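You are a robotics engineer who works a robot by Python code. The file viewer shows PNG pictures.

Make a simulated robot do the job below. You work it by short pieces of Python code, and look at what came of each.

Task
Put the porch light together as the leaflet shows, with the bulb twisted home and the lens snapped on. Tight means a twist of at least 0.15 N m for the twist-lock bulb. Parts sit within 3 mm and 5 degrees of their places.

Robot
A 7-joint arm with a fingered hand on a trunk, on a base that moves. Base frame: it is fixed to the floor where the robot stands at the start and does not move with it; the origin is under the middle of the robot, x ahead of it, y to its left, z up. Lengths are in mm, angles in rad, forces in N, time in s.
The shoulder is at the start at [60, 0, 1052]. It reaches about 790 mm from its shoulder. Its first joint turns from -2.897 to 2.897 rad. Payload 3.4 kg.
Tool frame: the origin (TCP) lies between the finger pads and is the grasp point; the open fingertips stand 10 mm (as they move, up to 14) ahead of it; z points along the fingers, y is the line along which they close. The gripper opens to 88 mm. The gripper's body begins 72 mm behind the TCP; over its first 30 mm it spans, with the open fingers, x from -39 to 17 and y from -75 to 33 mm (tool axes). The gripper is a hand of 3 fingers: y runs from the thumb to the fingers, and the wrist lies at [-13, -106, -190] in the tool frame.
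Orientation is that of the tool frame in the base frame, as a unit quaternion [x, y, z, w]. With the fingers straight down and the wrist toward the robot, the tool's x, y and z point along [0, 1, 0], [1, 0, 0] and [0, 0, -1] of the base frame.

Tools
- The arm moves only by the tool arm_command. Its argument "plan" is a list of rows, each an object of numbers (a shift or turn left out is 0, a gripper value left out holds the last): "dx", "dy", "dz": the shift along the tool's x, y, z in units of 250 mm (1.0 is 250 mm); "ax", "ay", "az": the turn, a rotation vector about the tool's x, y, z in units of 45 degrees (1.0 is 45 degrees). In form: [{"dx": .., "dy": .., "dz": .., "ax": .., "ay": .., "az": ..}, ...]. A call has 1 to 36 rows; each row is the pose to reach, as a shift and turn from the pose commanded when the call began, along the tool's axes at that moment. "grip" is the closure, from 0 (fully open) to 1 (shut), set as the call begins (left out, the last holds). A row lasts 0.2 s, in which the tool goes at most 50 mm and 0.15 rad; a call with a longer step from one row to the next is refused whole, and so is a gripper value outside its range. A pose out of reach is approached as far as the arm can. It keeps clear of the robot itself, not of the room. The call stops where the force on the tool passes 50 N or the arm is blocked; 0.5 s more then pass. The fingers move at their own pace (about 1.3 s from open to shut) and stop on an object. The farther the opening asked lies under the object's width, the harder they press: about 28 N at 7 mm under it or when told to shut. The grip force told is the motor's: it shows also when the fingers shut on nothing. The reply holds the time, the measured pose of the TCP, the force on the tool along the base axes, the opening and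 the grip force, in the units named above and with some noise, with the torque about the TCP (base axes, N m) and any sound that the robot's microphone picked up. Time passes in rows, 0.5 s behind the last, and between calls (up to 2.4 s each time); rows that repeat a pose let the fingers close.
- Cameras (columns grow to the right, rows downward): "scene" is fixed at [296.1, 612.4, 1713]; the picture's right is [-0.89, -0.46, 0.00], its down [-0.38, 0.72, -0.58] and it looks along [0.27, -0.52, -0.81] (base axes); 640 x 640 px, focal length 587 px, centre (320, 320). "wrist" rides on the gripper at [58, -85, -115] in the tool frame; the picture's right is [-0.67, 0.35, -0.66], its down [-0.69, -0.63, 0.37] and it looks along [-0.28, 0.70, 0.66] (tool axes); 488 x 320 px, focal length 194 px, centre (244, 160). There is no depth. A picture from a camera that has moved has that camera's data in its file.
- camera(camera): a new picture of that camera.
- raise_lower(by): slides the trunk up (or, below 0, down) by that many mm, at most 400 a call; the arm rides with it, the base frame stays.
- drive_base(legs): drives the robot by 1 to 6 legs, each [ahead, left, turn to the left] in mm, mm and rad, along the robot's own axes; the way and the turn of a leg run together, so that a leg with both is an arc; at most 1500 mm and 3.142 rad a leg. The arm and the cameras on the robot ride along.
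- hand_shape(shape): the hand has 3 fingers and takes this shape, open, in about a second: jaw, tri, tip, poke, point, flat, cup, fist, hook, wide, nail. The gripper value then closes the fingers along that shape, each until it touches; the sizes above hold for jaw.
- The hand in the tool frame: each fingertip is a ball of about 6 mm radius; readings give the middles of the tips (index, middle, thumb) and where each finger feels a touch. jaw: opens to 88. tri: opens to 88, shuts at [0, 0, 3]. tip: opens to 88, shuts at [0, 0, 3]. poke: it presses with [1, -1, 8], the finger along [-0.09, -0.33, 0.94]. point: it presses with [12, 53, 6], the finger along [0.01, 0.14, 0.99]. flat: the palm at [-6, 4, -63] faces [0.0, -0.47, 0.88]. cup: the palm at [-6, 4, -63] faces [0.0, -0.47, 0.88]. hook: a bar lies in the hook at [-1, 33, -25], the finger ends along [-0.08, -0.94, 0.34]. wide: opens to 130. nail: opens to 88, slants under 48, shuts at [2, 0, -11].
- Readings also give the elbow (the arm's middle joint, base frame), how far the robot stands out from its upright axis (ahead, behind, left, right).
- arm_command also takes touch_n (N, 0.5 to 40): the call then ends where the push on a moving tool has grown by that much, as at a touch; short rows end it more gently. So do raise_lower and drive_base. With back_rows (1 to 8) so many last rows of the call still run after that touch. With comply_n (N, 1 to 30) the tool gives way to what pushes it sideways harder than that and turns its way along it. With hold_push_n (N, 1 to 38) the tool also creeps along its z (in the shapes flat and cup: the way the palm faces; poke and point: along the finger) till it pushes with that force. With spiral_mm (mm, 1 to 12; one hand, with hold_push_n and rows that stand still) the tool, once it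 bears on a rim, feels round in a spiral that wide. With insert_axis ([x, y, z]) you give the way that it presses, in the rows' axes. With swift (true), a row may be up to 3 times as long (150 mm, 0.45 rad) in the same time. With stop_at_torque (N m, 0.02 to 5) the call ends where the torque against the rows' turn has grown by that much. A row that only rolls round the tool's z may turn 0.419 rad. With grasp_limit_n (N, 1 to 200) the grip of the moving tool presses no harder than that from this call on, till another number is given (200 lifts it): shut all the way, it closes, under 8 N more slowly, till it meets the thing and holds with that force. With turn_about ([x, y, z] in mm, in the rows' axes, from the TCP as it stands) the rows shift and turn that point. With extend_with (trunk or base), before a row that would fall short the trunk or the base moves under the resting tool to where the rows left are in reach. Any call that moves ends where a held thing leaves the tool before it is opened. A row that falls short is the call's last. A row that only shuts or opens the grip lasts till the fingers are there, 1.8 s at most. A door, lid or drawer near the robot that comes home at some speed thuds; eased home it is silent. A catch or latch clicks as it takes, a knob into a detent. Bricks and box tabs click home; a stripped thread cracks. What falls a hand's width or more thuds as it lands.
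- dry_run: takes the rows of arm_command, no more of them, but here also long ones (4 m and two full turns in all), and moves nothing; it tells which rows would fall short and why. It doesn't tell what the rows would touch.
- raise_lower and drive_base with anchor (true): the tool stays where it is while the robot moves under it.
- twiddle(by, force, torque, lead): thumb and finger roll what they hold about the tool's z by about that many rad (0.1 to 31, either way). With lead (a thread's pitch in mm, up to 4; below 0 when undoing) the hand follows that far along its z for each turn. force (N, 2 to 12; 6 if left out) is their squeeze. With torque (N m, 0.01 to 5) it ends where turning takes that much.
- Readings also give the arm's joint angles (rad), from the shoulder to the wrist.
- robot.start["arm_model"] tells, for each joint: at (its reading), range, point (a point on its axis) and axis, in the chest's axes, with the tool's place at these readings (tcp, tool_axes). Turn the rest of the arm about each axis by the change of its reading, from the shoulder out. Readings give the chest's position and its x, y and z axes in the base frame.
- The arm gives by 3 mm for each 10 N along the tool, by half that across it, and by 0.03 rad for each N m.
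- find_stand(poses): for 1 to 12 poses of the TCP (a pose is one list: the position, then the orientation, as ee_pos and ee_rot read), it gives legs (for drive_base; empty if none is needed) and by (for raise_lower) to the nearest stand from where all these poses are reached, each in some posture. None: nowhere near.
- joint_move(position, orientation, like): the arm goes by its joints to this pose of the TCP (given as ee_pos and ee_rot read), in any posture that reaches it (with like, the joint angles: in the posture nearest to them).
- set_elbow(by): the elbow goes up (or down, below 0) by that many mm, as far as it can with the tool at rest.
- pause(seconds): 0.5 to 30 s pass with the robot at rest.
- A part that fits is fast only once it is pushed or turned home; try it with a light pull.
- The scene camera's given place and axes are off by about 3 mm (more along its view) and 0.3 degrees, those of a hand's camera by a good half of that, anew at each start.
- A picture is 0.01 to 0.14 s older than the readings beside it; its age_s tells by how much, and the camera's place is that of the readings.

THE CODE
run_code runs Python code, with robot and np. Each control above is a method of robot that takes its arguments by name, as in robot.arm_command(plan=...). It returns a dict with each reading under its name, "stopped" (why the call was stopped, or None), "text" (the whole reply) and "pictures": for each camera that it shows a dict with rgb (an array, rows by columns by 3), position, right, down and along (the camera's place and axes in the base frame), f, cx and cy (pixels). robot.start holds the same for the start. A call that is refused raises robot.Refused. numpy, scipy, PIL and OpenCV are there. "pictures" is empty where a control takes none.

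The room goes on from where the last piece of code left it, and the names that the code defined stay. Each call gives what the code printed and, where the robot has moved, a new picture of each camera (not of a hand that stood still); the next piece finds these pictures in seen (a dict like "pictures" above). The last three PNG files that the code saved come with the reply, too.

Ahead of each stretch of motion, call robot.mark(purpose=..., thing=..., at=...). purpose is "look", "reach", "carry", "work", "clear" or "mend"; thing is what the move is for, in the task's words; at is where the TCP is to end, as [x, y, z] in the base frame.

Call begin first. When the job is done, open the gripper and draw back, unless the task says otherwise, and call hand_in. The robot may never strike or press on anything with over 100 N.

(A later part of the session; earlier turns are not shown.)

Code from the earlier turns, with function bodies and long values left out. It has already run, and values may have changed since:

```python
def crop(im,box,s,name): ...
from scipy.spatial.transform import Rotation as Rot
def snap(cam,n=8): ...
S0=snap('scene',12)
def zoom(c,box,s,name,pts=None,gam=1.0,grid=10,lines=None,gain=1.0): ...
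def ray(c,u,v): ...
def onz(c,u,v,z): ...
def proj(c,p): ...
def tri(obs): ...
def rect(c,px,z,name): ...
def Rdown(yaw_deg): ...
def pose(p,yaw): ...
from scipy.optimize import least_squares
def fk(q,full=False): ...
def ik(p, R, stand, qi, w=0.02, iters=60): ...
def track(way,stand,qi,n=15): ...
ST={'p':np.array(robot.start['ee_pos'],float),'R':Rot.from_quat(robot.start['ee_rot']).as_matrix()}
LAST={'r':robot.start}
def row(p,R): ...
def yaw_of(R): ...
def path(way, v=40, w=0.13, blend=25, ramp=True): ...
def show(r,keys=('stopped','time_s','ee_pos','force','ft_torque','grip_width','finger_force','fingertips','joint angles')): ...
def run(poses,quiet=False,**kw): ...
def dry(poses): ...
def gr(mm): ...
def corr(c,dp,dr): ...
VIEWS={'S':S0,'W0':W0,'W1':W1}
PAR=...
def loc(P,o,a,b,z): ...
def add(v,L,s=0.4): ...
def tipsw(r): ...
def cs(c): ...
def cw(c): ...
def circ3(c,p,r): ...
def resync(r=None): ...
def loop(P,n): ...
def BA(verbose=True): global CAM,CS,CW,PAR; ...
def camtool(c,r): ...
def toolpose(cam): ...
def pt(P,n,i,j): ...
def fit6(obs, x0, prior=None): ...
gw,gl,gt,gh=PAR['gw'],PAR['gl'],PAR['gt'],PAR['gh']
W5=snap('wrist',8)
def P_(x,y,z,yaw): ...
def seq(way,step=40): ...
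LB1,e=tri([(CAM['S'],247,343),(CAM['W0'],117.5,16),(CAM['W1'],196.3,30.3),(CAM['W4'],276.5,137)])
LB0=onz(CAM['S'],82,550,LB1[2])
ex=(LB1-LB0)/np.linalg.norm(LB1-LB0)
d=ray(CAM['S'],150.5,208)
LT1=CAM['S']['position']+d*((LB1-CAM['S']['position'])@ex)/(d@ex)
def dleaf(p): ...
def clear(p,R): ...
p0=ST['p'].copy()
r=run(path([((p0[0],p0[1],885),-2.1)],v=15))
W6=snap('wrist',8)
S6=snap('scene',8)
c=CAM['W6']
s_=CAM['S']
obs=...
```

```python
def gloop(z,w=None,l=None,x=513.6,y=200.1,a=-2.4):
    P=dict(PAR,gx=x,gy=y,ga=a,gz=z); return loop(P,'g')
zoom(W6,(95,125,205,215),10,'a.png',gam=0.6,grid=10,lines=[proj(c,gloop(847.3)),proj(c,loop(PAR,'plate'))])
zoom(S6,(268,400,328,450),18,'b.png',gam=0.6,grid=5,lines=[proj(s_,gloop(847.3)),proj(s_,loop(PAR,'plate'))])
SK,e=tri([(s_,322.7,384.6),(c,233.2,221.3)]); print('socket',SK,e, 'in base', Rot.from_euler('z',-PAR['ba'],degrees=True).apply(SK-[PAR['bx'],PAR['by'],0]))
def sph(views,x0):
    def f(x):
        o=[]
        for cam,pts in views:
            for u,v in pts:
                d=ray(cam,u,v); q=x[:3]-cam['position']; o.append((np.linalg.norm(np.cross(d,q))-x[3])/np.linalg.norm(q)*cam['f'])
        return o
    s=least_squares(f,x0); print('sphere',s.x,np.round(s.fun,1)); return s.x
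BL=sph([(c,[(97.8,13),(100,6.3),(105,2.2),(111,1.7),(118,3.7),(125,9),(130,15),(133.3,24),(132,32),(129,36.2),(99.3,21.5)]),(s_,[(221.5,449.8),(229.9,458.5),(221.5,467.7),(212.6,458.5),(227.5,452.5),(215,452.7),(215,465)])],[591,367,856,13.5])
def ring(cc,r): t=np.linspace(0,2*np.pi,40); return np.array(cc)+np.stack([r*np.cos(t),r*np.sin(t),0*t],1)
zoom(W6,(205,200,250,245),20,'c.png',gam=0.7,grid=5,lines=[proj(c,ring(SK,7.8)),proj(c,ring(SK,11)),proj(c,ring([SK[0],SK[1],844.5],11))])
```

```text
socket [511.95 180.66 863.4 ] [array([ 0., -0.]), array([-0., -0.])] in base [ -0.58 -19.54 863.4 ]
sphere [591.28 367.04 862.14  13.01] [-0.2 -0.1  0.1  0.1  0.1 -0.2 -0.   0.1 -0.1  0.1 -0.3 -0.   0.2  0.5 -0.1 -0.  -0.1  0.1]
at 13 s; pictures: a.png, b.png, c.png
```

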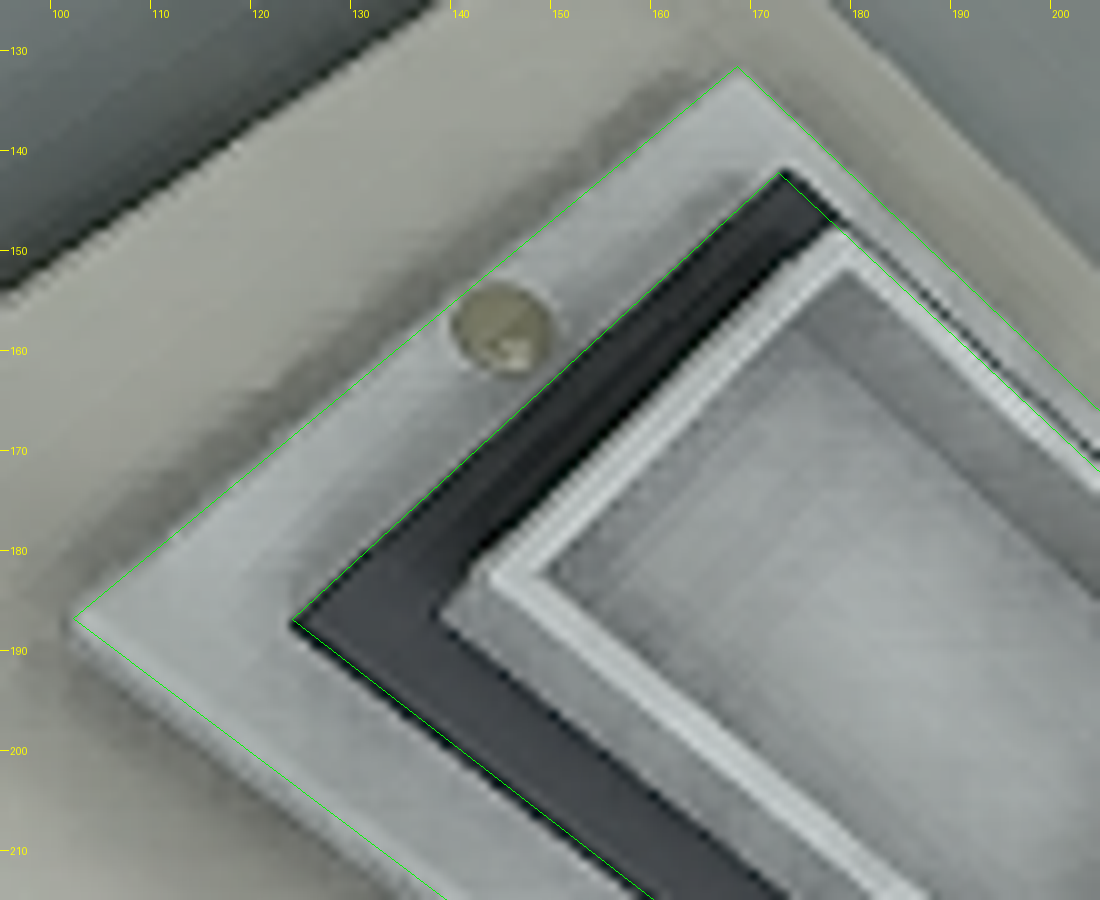

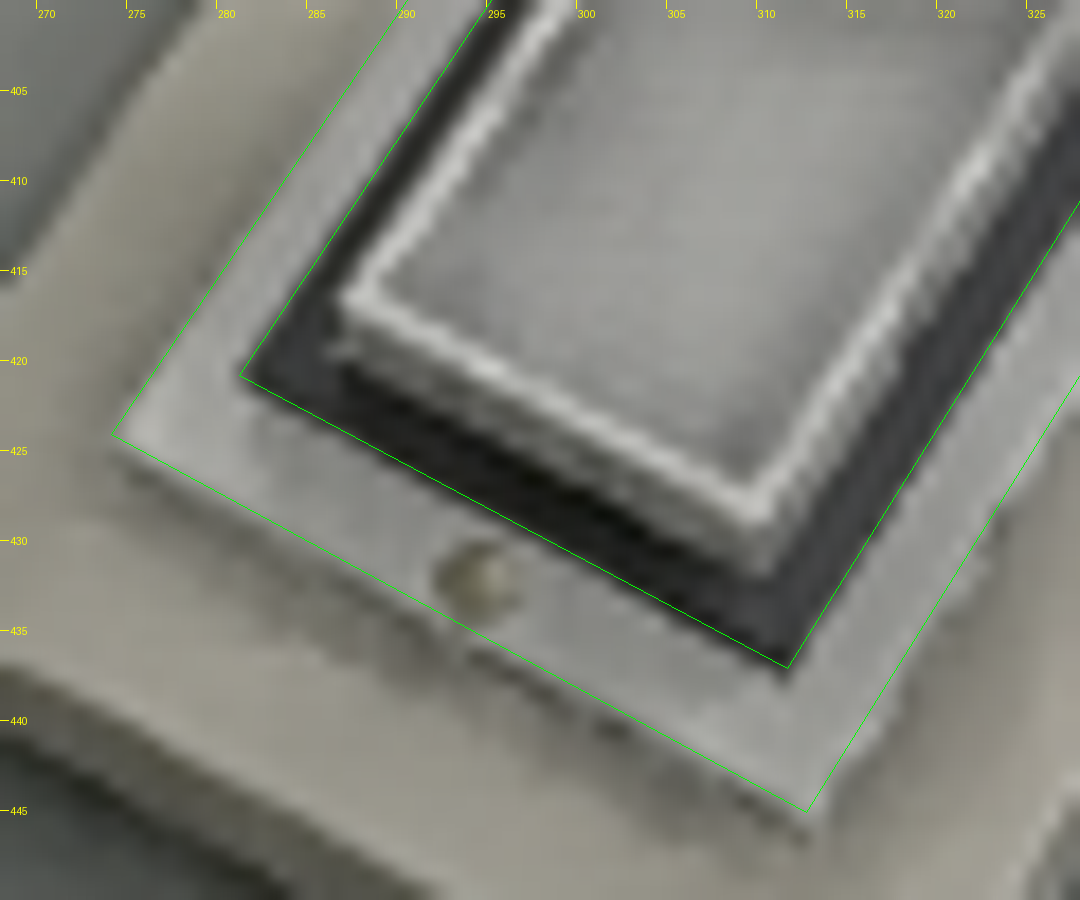

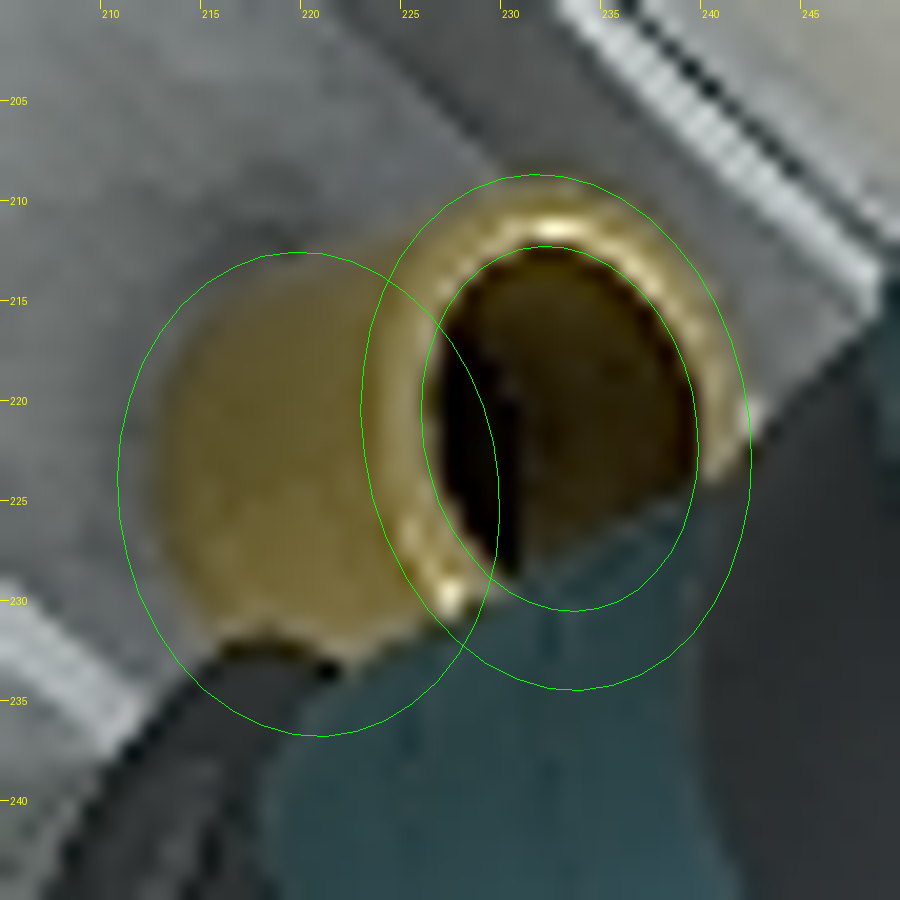

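```python
resync(); ST['p']=toolpose(CAM['W6'])[0]
robot.mark(purpose='reach',thing='reflector',at=[692,14,880])
ps=path([((528,140,895),-38),((562,14,880),-114.6)],v=40,w=0.14,blend=60)
print(len(ps)); dry(ps)
r=run(ps,grip=gr(54))
if not r['stopped']:
    r=robot.drive_base(legs=[[130,0,0]]); LAST['r']=r; show(r)
    ST['p']=np.array(r['ee_pos'],float);ST['R']=Rot.from_quat(r['ee_rot']).as_matrix()
W7=snap('wrist',8);S7=snap('scene',8)
zoom(W7,(100,100,320,320),5,'a.png',gam=0.7,grid=10,lines=[proj(cw(W7),loop(PAR,'f'))])
```

```text
16
every row is in reach
fingertips at the last pose, as now bent (base frame): [[549.0, -25.0, 876.0], [536.0, -19.0, 876.0], [578.0, 50.0, 876.0]]
time_s: 16.9
ee_pos: [562.0, 12.2, 879.5]
ee_rot: [0.977, -0.212, 0.0, 0.0]
force: [0.3, -0.1, 0.1]
ft_torque: [0.0, -0.03, 0.01]
grip_width: 53.9
finger_force: 0.1
shape: jaw
fingertips: [[4.7, 32.9, 4.1], [-9.4, 33.0, 3.1], [-0.3, -34.2, 3.6]]
joint angles: [-0.127, 1.061, 0.178, 0.887, 2.496, -1.648, -0.796]
elbow: [298.8, 37.3, 1150.8]
joints allow a turn about the tool's z of: [0.349, -2.443]
trunk travel left (down, up): [-525.0, 65.0]
robot x, y, heading: [1.1, 0.7, 0.003]
stands out: [677.0, 245.0, 238.0, 237.0]
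chest position: [-0.5, 0.8, 1051.4]
chest axes: [[1.0, 0.0, -0.0002], [0.0, 1.0, -0.0007], [0.0002, 0.0007, 1.0]]
yaw -114.49 z axis [0.0, -0.0, -1.0]
time_s: 18.4
ee_pos: [691.3, 12.5, 878.9]
ee_rot: [0.977, -0.211, 0.001, 0.0]
force: [0.5, 0.0, -0.1]
ft_torque: [-0.01, 0.0, 0.03]
grip_width: 53.9
finger_force: 0.1
shape: jaw
fingertips: [[4.7, 32.9, 4.1], [-9.4, 33.0, 3.1], [-0.3, -34.2, 3.6]]
joint angles: [-0.127, 1.061, 0.178, 0.888, 2.496, -1.648, -0.796]
elbow: [430.6, 35.5, 1151.6]
trunk travel left (down, up): [-525.0, 65.0]
robot x, y, heading: [129.3, 1.4, 0.003]
stands out: [677.0, 259.0, 238.0, 238.0]
chest position: [129.5, 0.2, 1052.3]
chest axes: [[1.0, -0.0001, -0.0004], [0.0001, 1.0, -0.0007], [0.0004, 0.0007, 1.0]]
yaw -114.37 z axis [0.002, -0.0004, -1.0]
at 18 s; pictures: scene, wrist, a.png
```

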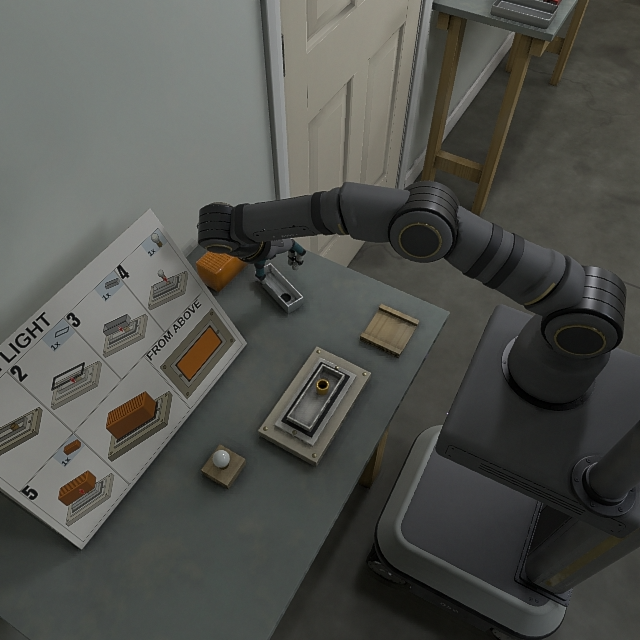

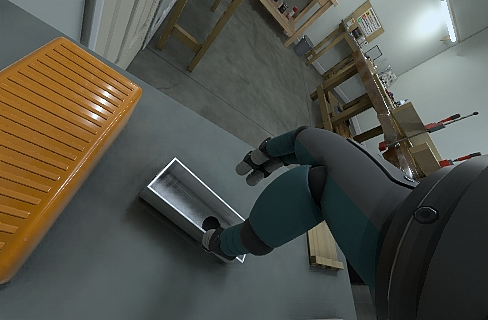

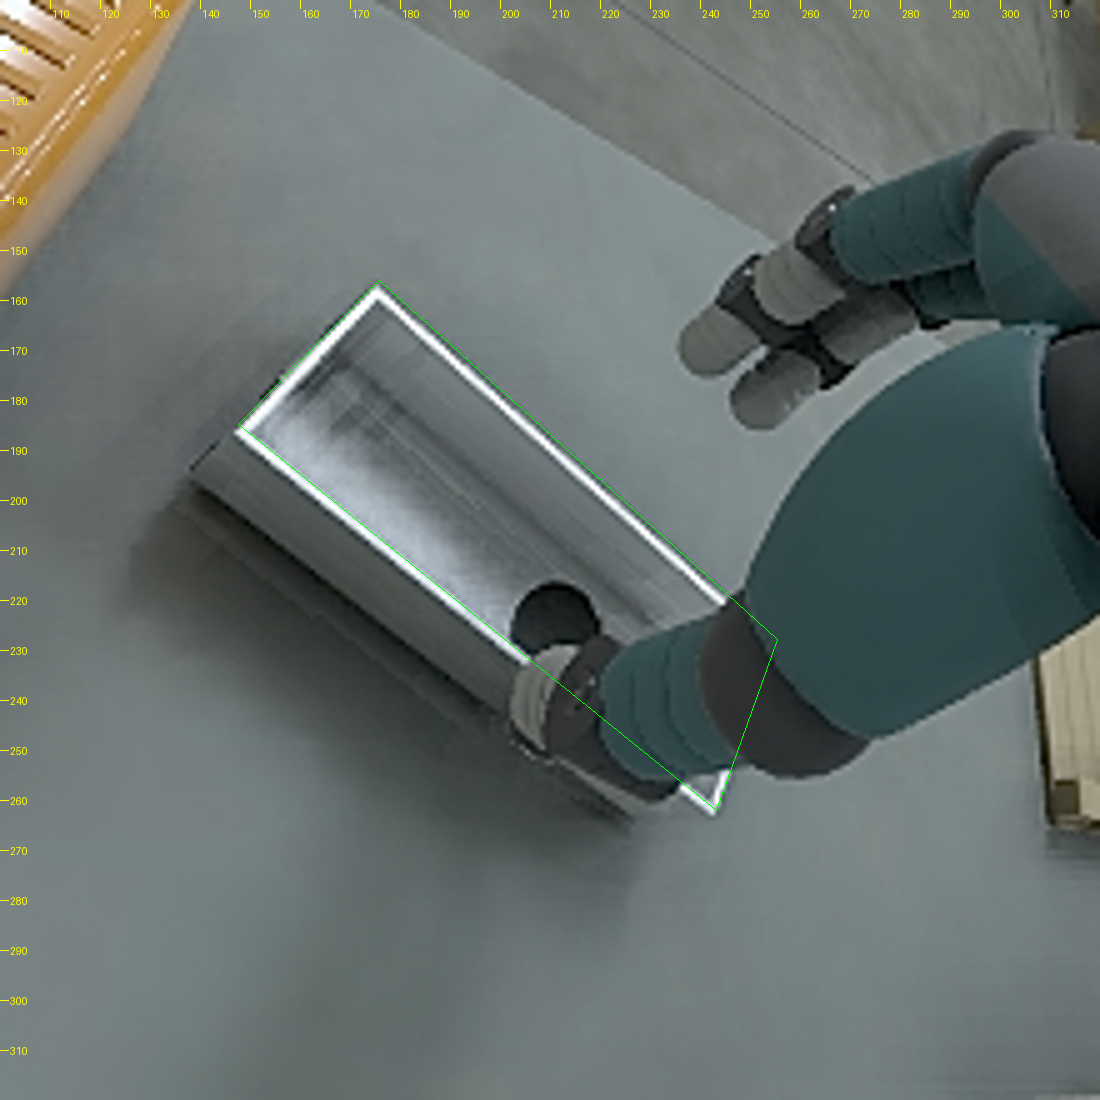

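```python
VIEWS['W7']=W7
add('W7',[('f',1,1,175.5,156.7),('f',-1,1,146.8,186.2),('f',-1,-1,242.9,263.1),('fb',-1,1,137.8,194)],0.4)
BA()
p7,R7=toolpose(CAM['W7']); print(p7,yaw_of(R7))
ST['p']=p7.copy()
Rf=Rdown(PAR['fa'])
tg=np.array([PAR['fx'],PAR['fy'],PAR['fz']-4+3.3])+Rf@[1.0,0,0]; print(tg)
robot.mark(purpose='reach',thing='reflector',at=tg.tolist())
ps=path([(tg+[0,0,15],PAR['fa']),(tg,PAR['fa'])],v=14,blend=8); dry(ps)
r=run(ps)
W8=snap('wrist',6)
zoom(W8,(130,110,310,290),6,'a.png',gam=0.7,grid=10,lines=[proj(cw(W8),loop(PAR,'f'))])
```

```text
bx=513.46(0.5) by=200.29(0.5) ba=-2.60(0.1) bw=54.48(0.2) bl=94.75(0.2) bz=838.50(0.7) sw=46.00(0.1) sl=86.08(0.2) sz=838.96(0.7) ml=70.07(0.2) mz=845.07(0.7) pw=36.41(0.2) pl=74.23(0.2) pz=844.28(0.7) rw=21.71(0.1) rl=57.70(0.2) rz=857.10(0.7) rt=2.73(0.1) gx=464.09(0.5) gy=2.32(0.5) ga=-2.43(0.1) gw=28.64(0.2) gl=64.58(0.2) gz=837.02(0.8) gt=6.02(0.1) gh=2.75(0.5) fx=692.11(0.6) fy=14.09(0.6) fa=-114.52(0.2) fw=18.09(0.2) fl=54.16(0.3) fz=844.55(0.7) lx=811.36(1.1) ly=6.32(0.8) la=-8.10(0.6) lw=23.97(0.8) ll=61.03(0.5) lz=875.94(1.2) tz=821.06(0.7) kx=591.13(0.8) ky=366.86(0.7) ka=-2.84(0.4) kw=25.03(0.2) kl=24.76(0.3) kz=838.43(0.9)
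scene [ 0.12 -1.64 -4.32] [0.09 0.25 0.09] wrist [ 0.87 -2.21  0.23] [ 0.12 -0.02  0.  ] rms 0.6251101884351815
('W2', 'board', -1, -1, 100.3, 106.3, 0.4) [2.51 0.18]
('W5', 'rimi', -1, -1, 274.3, 264, 0.4) [ 0.05 -2.79]
[692.99  13.01 880.19] -114.3875398494536
[693.02  13.68 843.85]
every row is in reach
fingertips at the last pose, as now bent (base frame): [[682.0, -19.0, 840.0], [670.0, -13.0, 840.0], [706.0, 44.0, 840.0]]
time_s: 19.7
ee_pos: [692.4, 13.3, 844.1]
ee_rot: [0.977, -0.211, 0.001, 0.001]
force: [-0.3, -0.6, -0.2]
ft_torque: [0.02, 0.0, 0.01]
grip_width: 53.9
finger_force: 0.0
shape: jaw
fingertips: [[4.7, 32.9, 4.1], [-9.4, 33.0, 3.1], [-0.3, -34.2, 3.6]]
joint angles: [-0.127, 1.131, 0.183, 0.883, 2.484, -1.593, -0.761]
elbow: [440.2, 37.1, 1133.0]
joints allow a turn about the tool's z of: [0.349, -2.094]
trunk travel left (down, up): [-525.0, 65.0]
robot x, y, heading: [129.2, 1.4, 0.003]
stands out: [677.0, 259.0, 238.0, 238.0]
chest position: [129.2, 0.2, 1052.3]
chest axes: [[1.0, 0.0, -0.0002], [0.0, 1.0, -0.0007], [0.0002, 0.0007, 1.0]]
yaw -114.37 z axis [0.0015, -0.0024, -1.0]
at 20 s; pictures: scene, wrist, a.png
```

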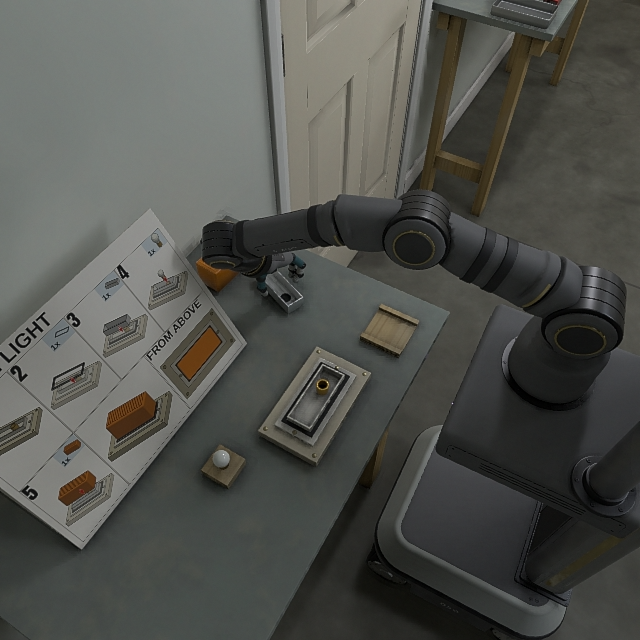

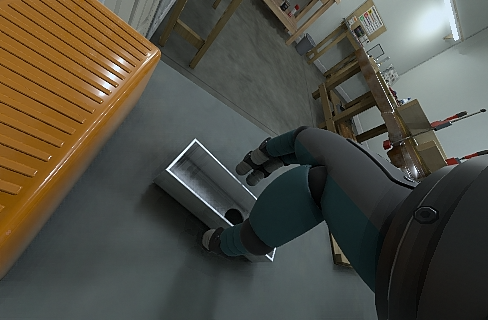

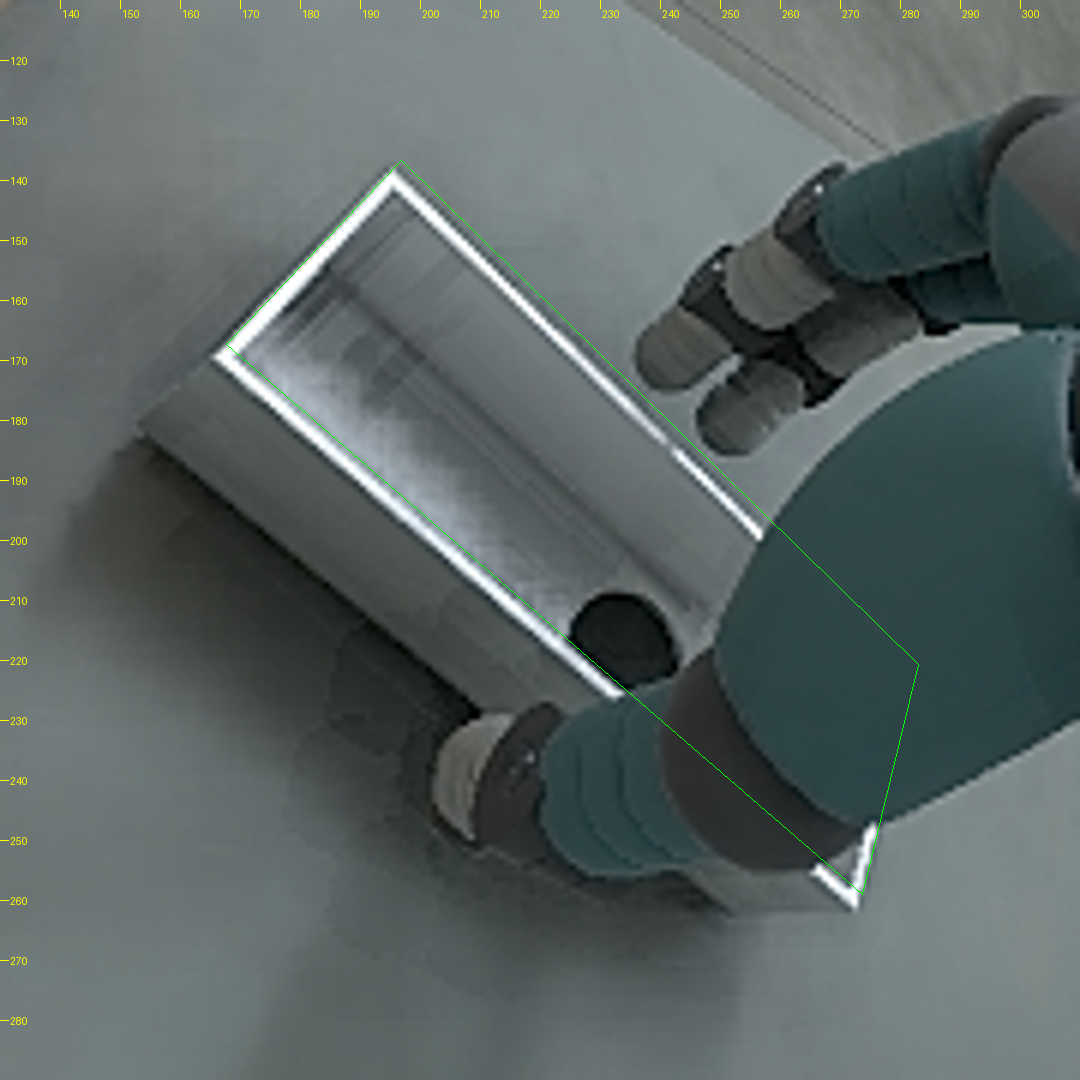

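```python
VIEWS['W8']=W8
add('W8',[('f',1,1,195.7,137.8),('f',-1,1,165.2,169.2),('f',-1,-1,272.7,261.6),('fb',-1,1,152.3,181.5),('fb',-1,-1,252.3,262)],0.4)
BA()
p8,R8=toolpose(CAM['W8']); print(p8,yaw_of(R8)); print('reflector top centre in tool',R8.T@(np.array([PAR['fx'],PAR['fy'],PAR['fz']])-p8))
zoom(W7,(0,20,170,300),4,'a.png',gam=0.8,grid=10,lines=[proj(CAM['W7'],loop(PAR,'l')),proj(CAM['W7'],loop(PAR,'lb'))])
print('hole',onz(CAM['W8'],234,217.3,PAR['tz']+1.5),onz(CAM['S'],285.7,297.5,PAR['tz']+1.5),loc(PAR,'f',0,-19.5,0))
```

```text
bx=513.64(0.5) by=200.43(0.5) ba=-2.58(0.1) bw=54.51(0.2) bl=94.78(0.2) bz=838.28(0.7) sw=46.03(0.1) sl=86.11(0.2) sz=838.73(0.7) ml=70.09(0.2) mz=844.85(0.7) pw=36.44(0.2) pl=74.26(0.2) pz=844.06(0.7) rw=21.72(0.1) rl=57.70(0.2) rz=856.88(0.6) rt=2.73(0.1) gx=464.30(0.4) gy=2.36(0.5) ga=-2.40(0.1) gw=28.65(0.2) gl=64.60(0.2) gz=836.83(0.7) gt=6.03(0.1) gh=2.74(0.5) fx=692.40(0.5) fy=14.32(0.5) fa=-114.46(0.2) fw=18.21(0.1) fl=54.10(0.2) fz=844.50(0.6) lx=811.78(1.1) ly=6.51(0.8) la=-8.08(0.6) lw=23.94(0.8) ll=61.07(0.5) lz=875.83(1.1) tz=820.76(0.7) kx=591.34(0.7) ky=367.13(0.7) ka=-2.82(0.4) kw=25.05(0.2) kl=24.77(0.3) kz=838.17(0.8)
scene [ 0.25 -1.71 -4.81] [0.08 0.23 0.08] wrist [ 0.87 -2.23  0.44] [ 0.13 -0.03 -0.01] rms 0.636778707182
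('W2', 'board', -1, -1, 100.3, 106.3, 0.4) [2.51 0.13]
('W5', 'rimi', -1, -1, 274.3, 264, 0.4) [ 0.03 -2.81]
[693.11  13.95 843.86] -114.46136840825855
reflector top centre in tool [-0.8  -0.04 -0.64]
hole [675.03  19.69 822.26] [674.13  22.28 822.26] [674.65  22.39   0.  ]
at 20 s; pictures: a.png
```

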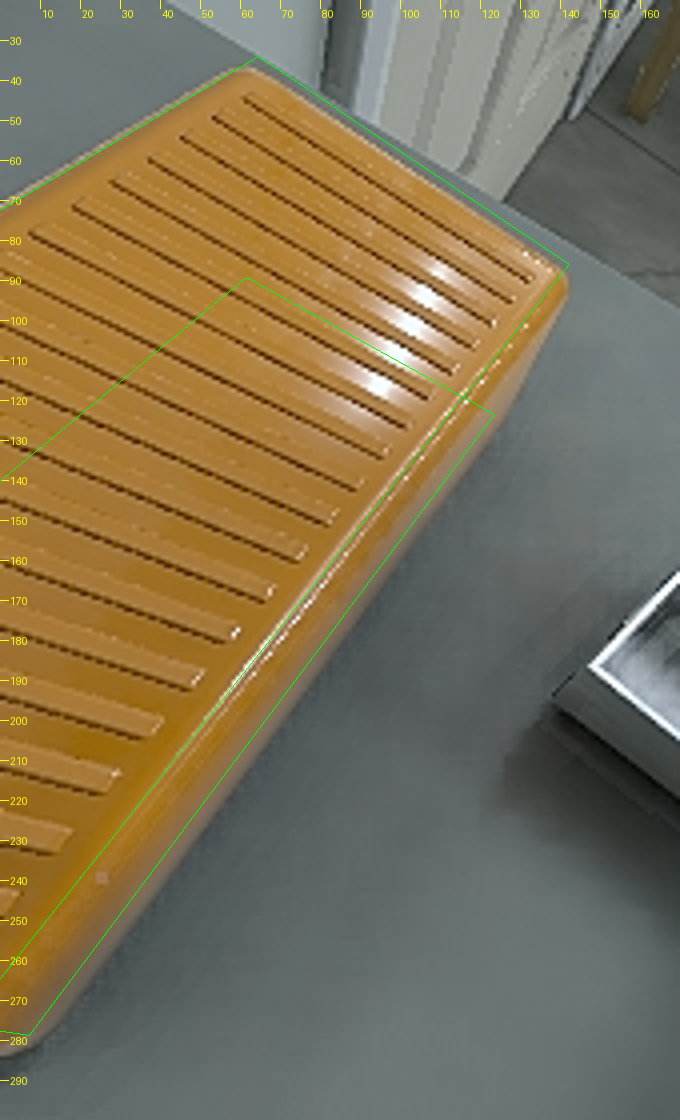

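```python
ST['p']=p8.copy()
r=run([(ST['p'],ST['R'])],grip=1.0,grasp_limit_n=10)
ok=33<r['grip_width']+1<39 and r['finger_force']>6 and all(t is not None for t in r.get('touch',[None]))
print('ok',ok)
if ok:
    tg=np.array([PAR['bx']-0.3,PAR['by']+0.8,893.])
    robot.mark(purpose='carry',thing='reflector',at=tg.tolist())
    p0=ST['p'].copy()
    ps=path([((p0[0],p0[1],875),-114.5),((640,50,908),-90),((tg[0],tg[1],910),-2.6),(tg,-2.6)],v=35,w=0.13,blend=22)
    print(len(ps),np.min([clear(*x) for x in ps],0)); dry(ps)
    r=run(ps)
    W9=snap('wrist',8);S9=snap('scene',8)
    zoom(W9,(90,100,300,320),5,'a.png',gam=0.7,grid=10)
    zoom(S9,(260,335,380,455),9,'b.png',gam=0.7,grid=10)
```

```text
time_s: 21.5
ee_pos: [692.3, 13.4, 844.2]
ee_rot: [0.977, -0.211, 0.001, 0.001]
force: [-0.2, -0.8, 0.4]
mean force: [0.19, -0.14, 0.17]
ft_torque: [-0.02, 0.0, -0.01]
grip_width: 31.6
finger_force: 10.0
shape: jaw
fingertips: [[4.8, 20.0, 2.8], [-9.4, 21.2, 3.2], [-0.6, -23.8, 2.5]]
touch: [[4.7, 17.0, 3.2], [-8.8, 16.6, 3.2], [0.0, -19.5, 1.5]]
joint angles: [-0.127, 1.131, 0.183, 0.885, 2.484, -1.593, -0.761]
elbow: [440.2, 37.1, 1133.0]
joints allow a turn about the tool's z of: [0.349, -2.094]
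trunk travel left (down, up): [-525.0, 65.0]
robot x, y, heading: [129.2, 1.4, 0.003]
stands out: [677.0, 259.0, 238.0, 238.0]
chest position: [129.2, 0.2, 1052.3]
chest axes: [[1.0, 0.0, -0.0002], [0.0, 1.0, -0.0007], [0.0002, 0.0007, 1.0]]
yaw -114.37 z axis [0.0015, -0.0024, -1.0]
ok False
at 22 s; pictures: scene, wrist
```

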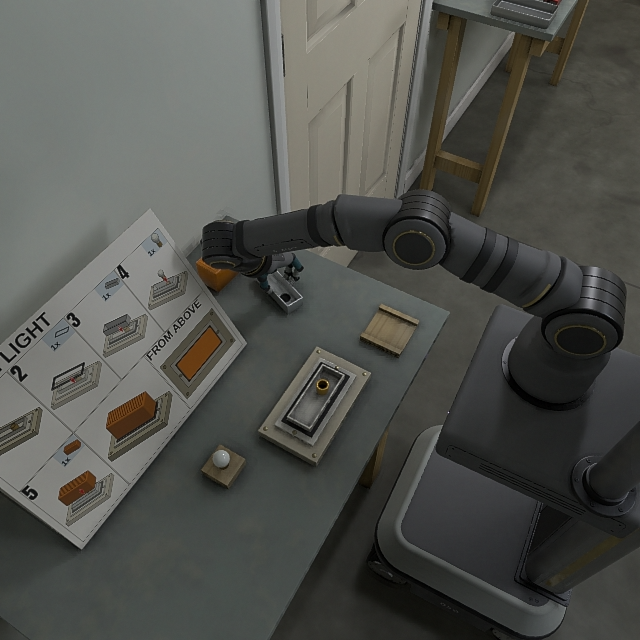

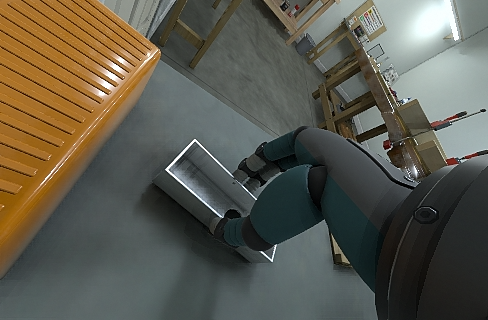

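```python
tg=np.array([PAR['bx']+1.2,PAR['by']+0.8,893.])
robot.mark(purpose='carry',thing='reflector',at=tg.tolist())
p0=ST['p'].copy()
ps=path([((p0[0],p0[1],875),-114.5),((640,50,908),-90),((tg[0],tg[1],910),-2.6),(tg,-2.6)],v=35,w=0.13,blend=22)
print(len(ps),np.min([clear(*x) for x in ps],0)); 
d=robot.dry_run(plan=[row(*x) for x in ps])['text']; print(d)
if d.startswith('every row'):
    r=run(ps)
    W9=snap('wrist',8);S9=snap('scene',8)
    zoom(W9,(90,100,300,320),5,'a.png',gam=0.7,grid=10)
    zoom(S9,(260,335,380,455),9,'b.png',gam=0.7,grid=10)
    zoom(W9,(30,90,200,230),7,'c.png',gam=0.7,grid=10)
```

```text
18 [ 79  91  57 119  78]
every row is in reach
fingertips at the last pose, as now bent (base frame): [[534.0, 205.0, 890.0], [534.0, 191.0, 890.0], [489.0, 202.0, 891.0]]
time_s: 25.6
ee_pos: [512.2, 201.6, 891.7]
ee_rot: [0.723, 0.69, 0.001, -0.002]
force: [0.3, 0.2, -0.8]
ft_torque: [-0.02, 0.0, -0.03]
grip_width: 30.2
finger_force: 10.0
shape: jaw
fingertips: [[4.8, 20.0, 2.8], [-10.6, 20.5, 2.9], [-0.1, -23.9, 3.4]]
touch: [[4.7, 16.0, 3.0], [-8.8, 15.7, 2.1], [-0.1, -18.8, 3.2]]
joint angles: [-0.208, 0.159, 0.531, 2.337, 1.84, -0.52, -1.255]
elbow: [257.4, 29.3, 1304.6]
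joints allow a turn about the tool's z of: [5.411, -4.363]
trunk travel left (down, up): [-525.0, 65.0]
robot x, y, heading: [129.2, 1.4, 0.003]
stands out: [433.0, 259.0, 282.0, 238.0]
chest position: [129.9, 0.5, 1051.4]
chest axes: [[1.0, 0.0, 0.0004], [0.0, 1.0, -0.0008], [-0.0004, 0.0008, 1.0]]
yaw -2.68 z axis [-0.0013, 0.0043, -1.0]
at 26 s; pictures: scene, wrist, a.png, b.png, c.png
```

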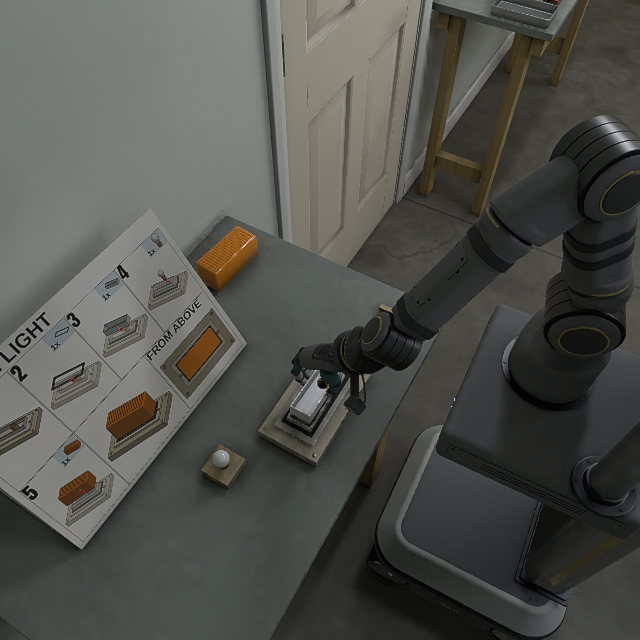

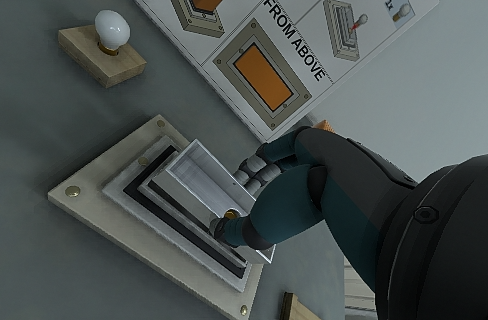

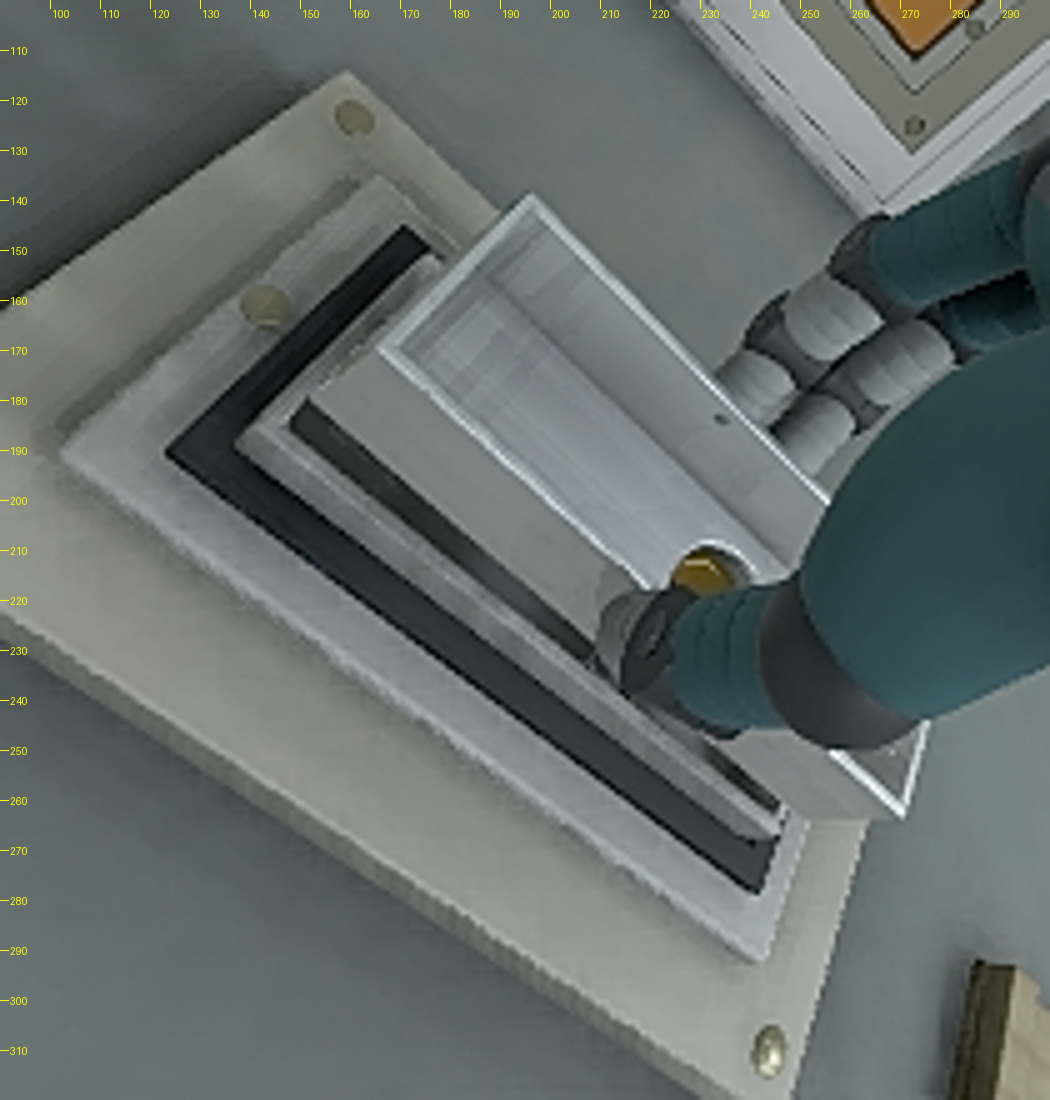

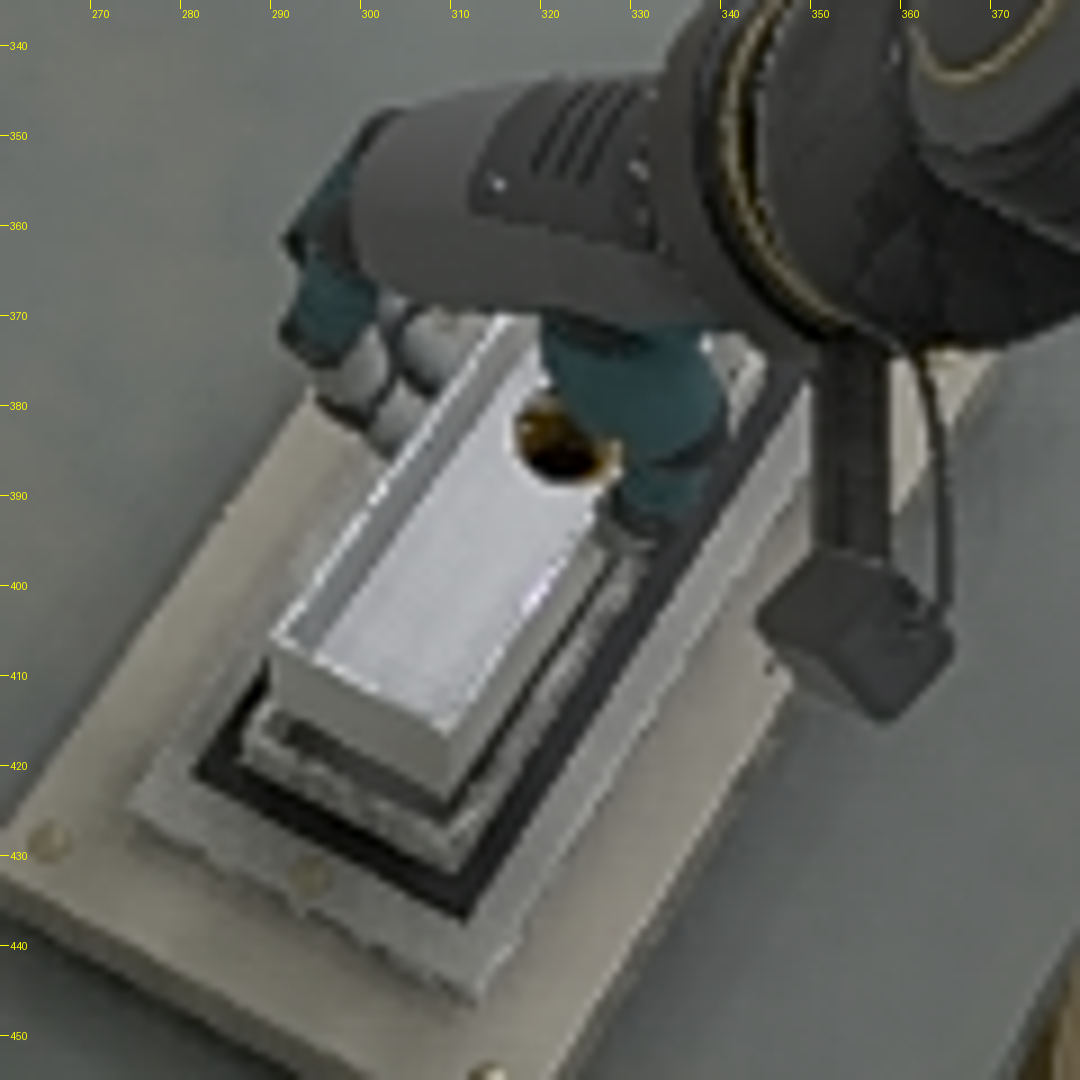

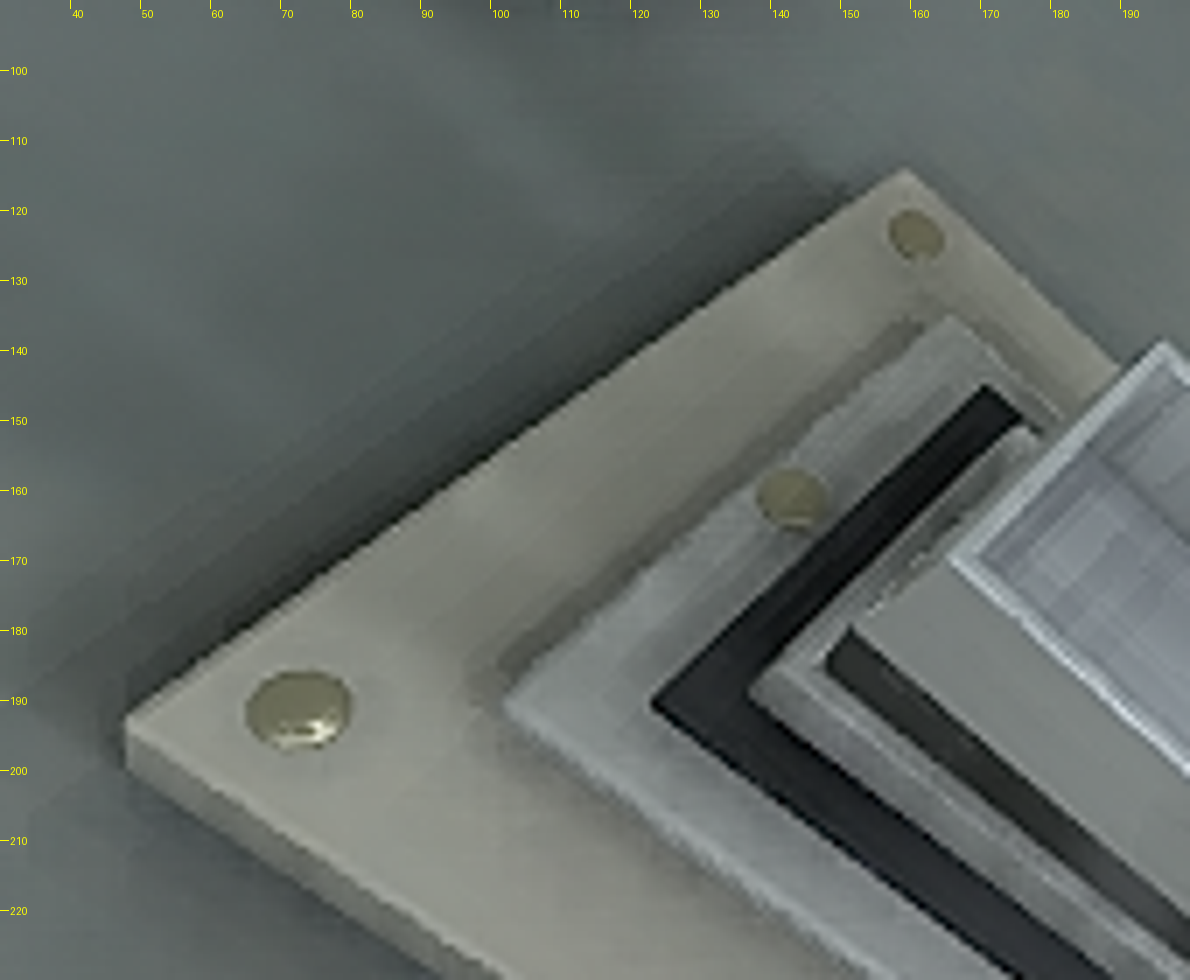

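```python
VIEWS['W9']=W9
add('W9',[('screw',-1,1,72.7,191.3),('screw',1,1,160.9,123.4),('screw',-1,-1,243.7,310),('mid',0,1,143,161.1),('board',1,1,159.4,113.8),('rimi',-1,1,147.5,185.3)],0.35)
BA()
p9,R9=toolpose(CAM['W9']); print('tool',p9,yaw_of(R9),R9[:,2])
fw,fl,fh=PAR['fw'],PAR['fl'],PAR['fz']-PAR['tz']; c=CAM['W9'];s_=CAM['S']
obs=[(c,(fw,fl,0),196.3,138.1,.3),(c,(-fw,fl,0),165.2,169.8,.3),(c,(-fw,-fl,0),270.8,263.6,.4),(c,(-fw,fl,-fh),151.5,179.3,.4),
(s_,(fw,fl,0),289.7,405.6,.4),(s_,(-fw,fl,0),310,416.3,.6),(s_,(-fw,fl,-fh),310,424.7,.4),(s_,(fw,fl,-fh),290.2,414,.6)]
x,T=fit6(obs,np.array([513,200,892,0,0,-2.6]))
bot=T(x,np.array([0,0,-fh]))
print('bottom centre',bot,'offset',bot[:2]-[PAR['bx'],PAR['by']],x[5]-PAR['ba'],'top in tool',R9.T@(x[:3]-p9))
def box(T,x,w,l,z): return np.array([T(x,np.array([i*w,j*l,z])) for i,j in [(-1,-1),(1,-1),(1,1),(-1,1),(-1,-1)]])
hole=np.array([T(x,q) for q in ring([0,-19.5,-fh+1.5],11.5)])
zoom(W9,(135,125,285,280),7,'a.png',gam=0.7,grid=10,lines=[proj(c,box(T,x,fw,fl,0)),proj(c,box(T,x,fw,fl,-fh)),proj(c,hole),proj(c,loop(PAR,'rimi'))])
zoom(S9,(275,365,345,435),15,'b.png',gam=0.7,grid=10,lines=[proj(s_,box(T,x,fw,fl,0)),proj(s_,box(T,x,fw,fl,-fh)),proj(s_,hole)])
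```

```text
bx=513.69(0.5) by=200.31(0.5) ba=-2.58(0.1) bw=54.51(0.2) bl=94.71(0.2) bz=838.38(0.7) sw=46.06(0.1) sl=86.08(0.2) sz=838.89(0.6) ml=70.06(0.2) mz=844.98(0.7) pw=36.44(0.2) pl=74.21(0.2) pz=844.18(0.7) rw=21.72(0.1) rl=57.63(0.2) rz=856.99(0.6) rt=2.79(0.1) gx=464.34(0.4) gy=2.33(0.5) ga=-2.41(0.1) gw=28.65(0.2) gl=64.59(0.2) gz=836.95(0.7) gt=6.02(0.1) gh=2.74(0.5) fx=692.41(0.5) fy=14.25(0.5) fa=-114.47(0.2) fw=18.20(0.1) fl=54.08(0.2) fz=844.61(0.6) lx=811.74(1.1) ly=6.43(0.8) la=-8.09(0.6) lw=23.93(0.8) ll=61.05(0.5) lz=875.96(1.1) tz=820.88(0.7) kx=591.40(0.7) ky=366.93(0.7) ka=-2.83(0.4) kw=25.05(0.2) kl=24.77(0.3) kz=838.28(0.8)
scene [ 0.44 -1.93 -4.54] [0.07 0.22 0.09] wrist [ 0.83 -2.26  0.48] [ 0.13 -0.03 -0.  ] rms 0.6508981263008429
('W2', 'board', -1, -1, 100.3, 106.3, 0.4) [2.5  0.16]
('W5', 'rimi', 1, 1, 196.5, 135.3, 0.4) [ 2.52 -0.18]
('W5', 'rimi', -1, -1, 274.3, 264, 0.4) [-0.04 -3.11]
tool [512.66 201.32 892.69] -2.5808362999406884 [-0.    0.01 -1.  ]
pose [511.3  200.61 893.2    1.81  -0.12  -3.12] sd [0.25 0.13 0.39 0.38 0.59 0.23]
res [-1.  -0.7 -0.2 -1.  -1.   0.   0.2  1.9  0.8 -0.3 -0.1 -0.1 -0.4 -3.2  0.2 -2. ]
bottom centre [511.39 201.35 869.48] offset [-2.3   1.05] -0.5404922106974506 top in tool [-0.77 -1.33 -0.51]
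at 26 s; pictures: a.png, b.png
```

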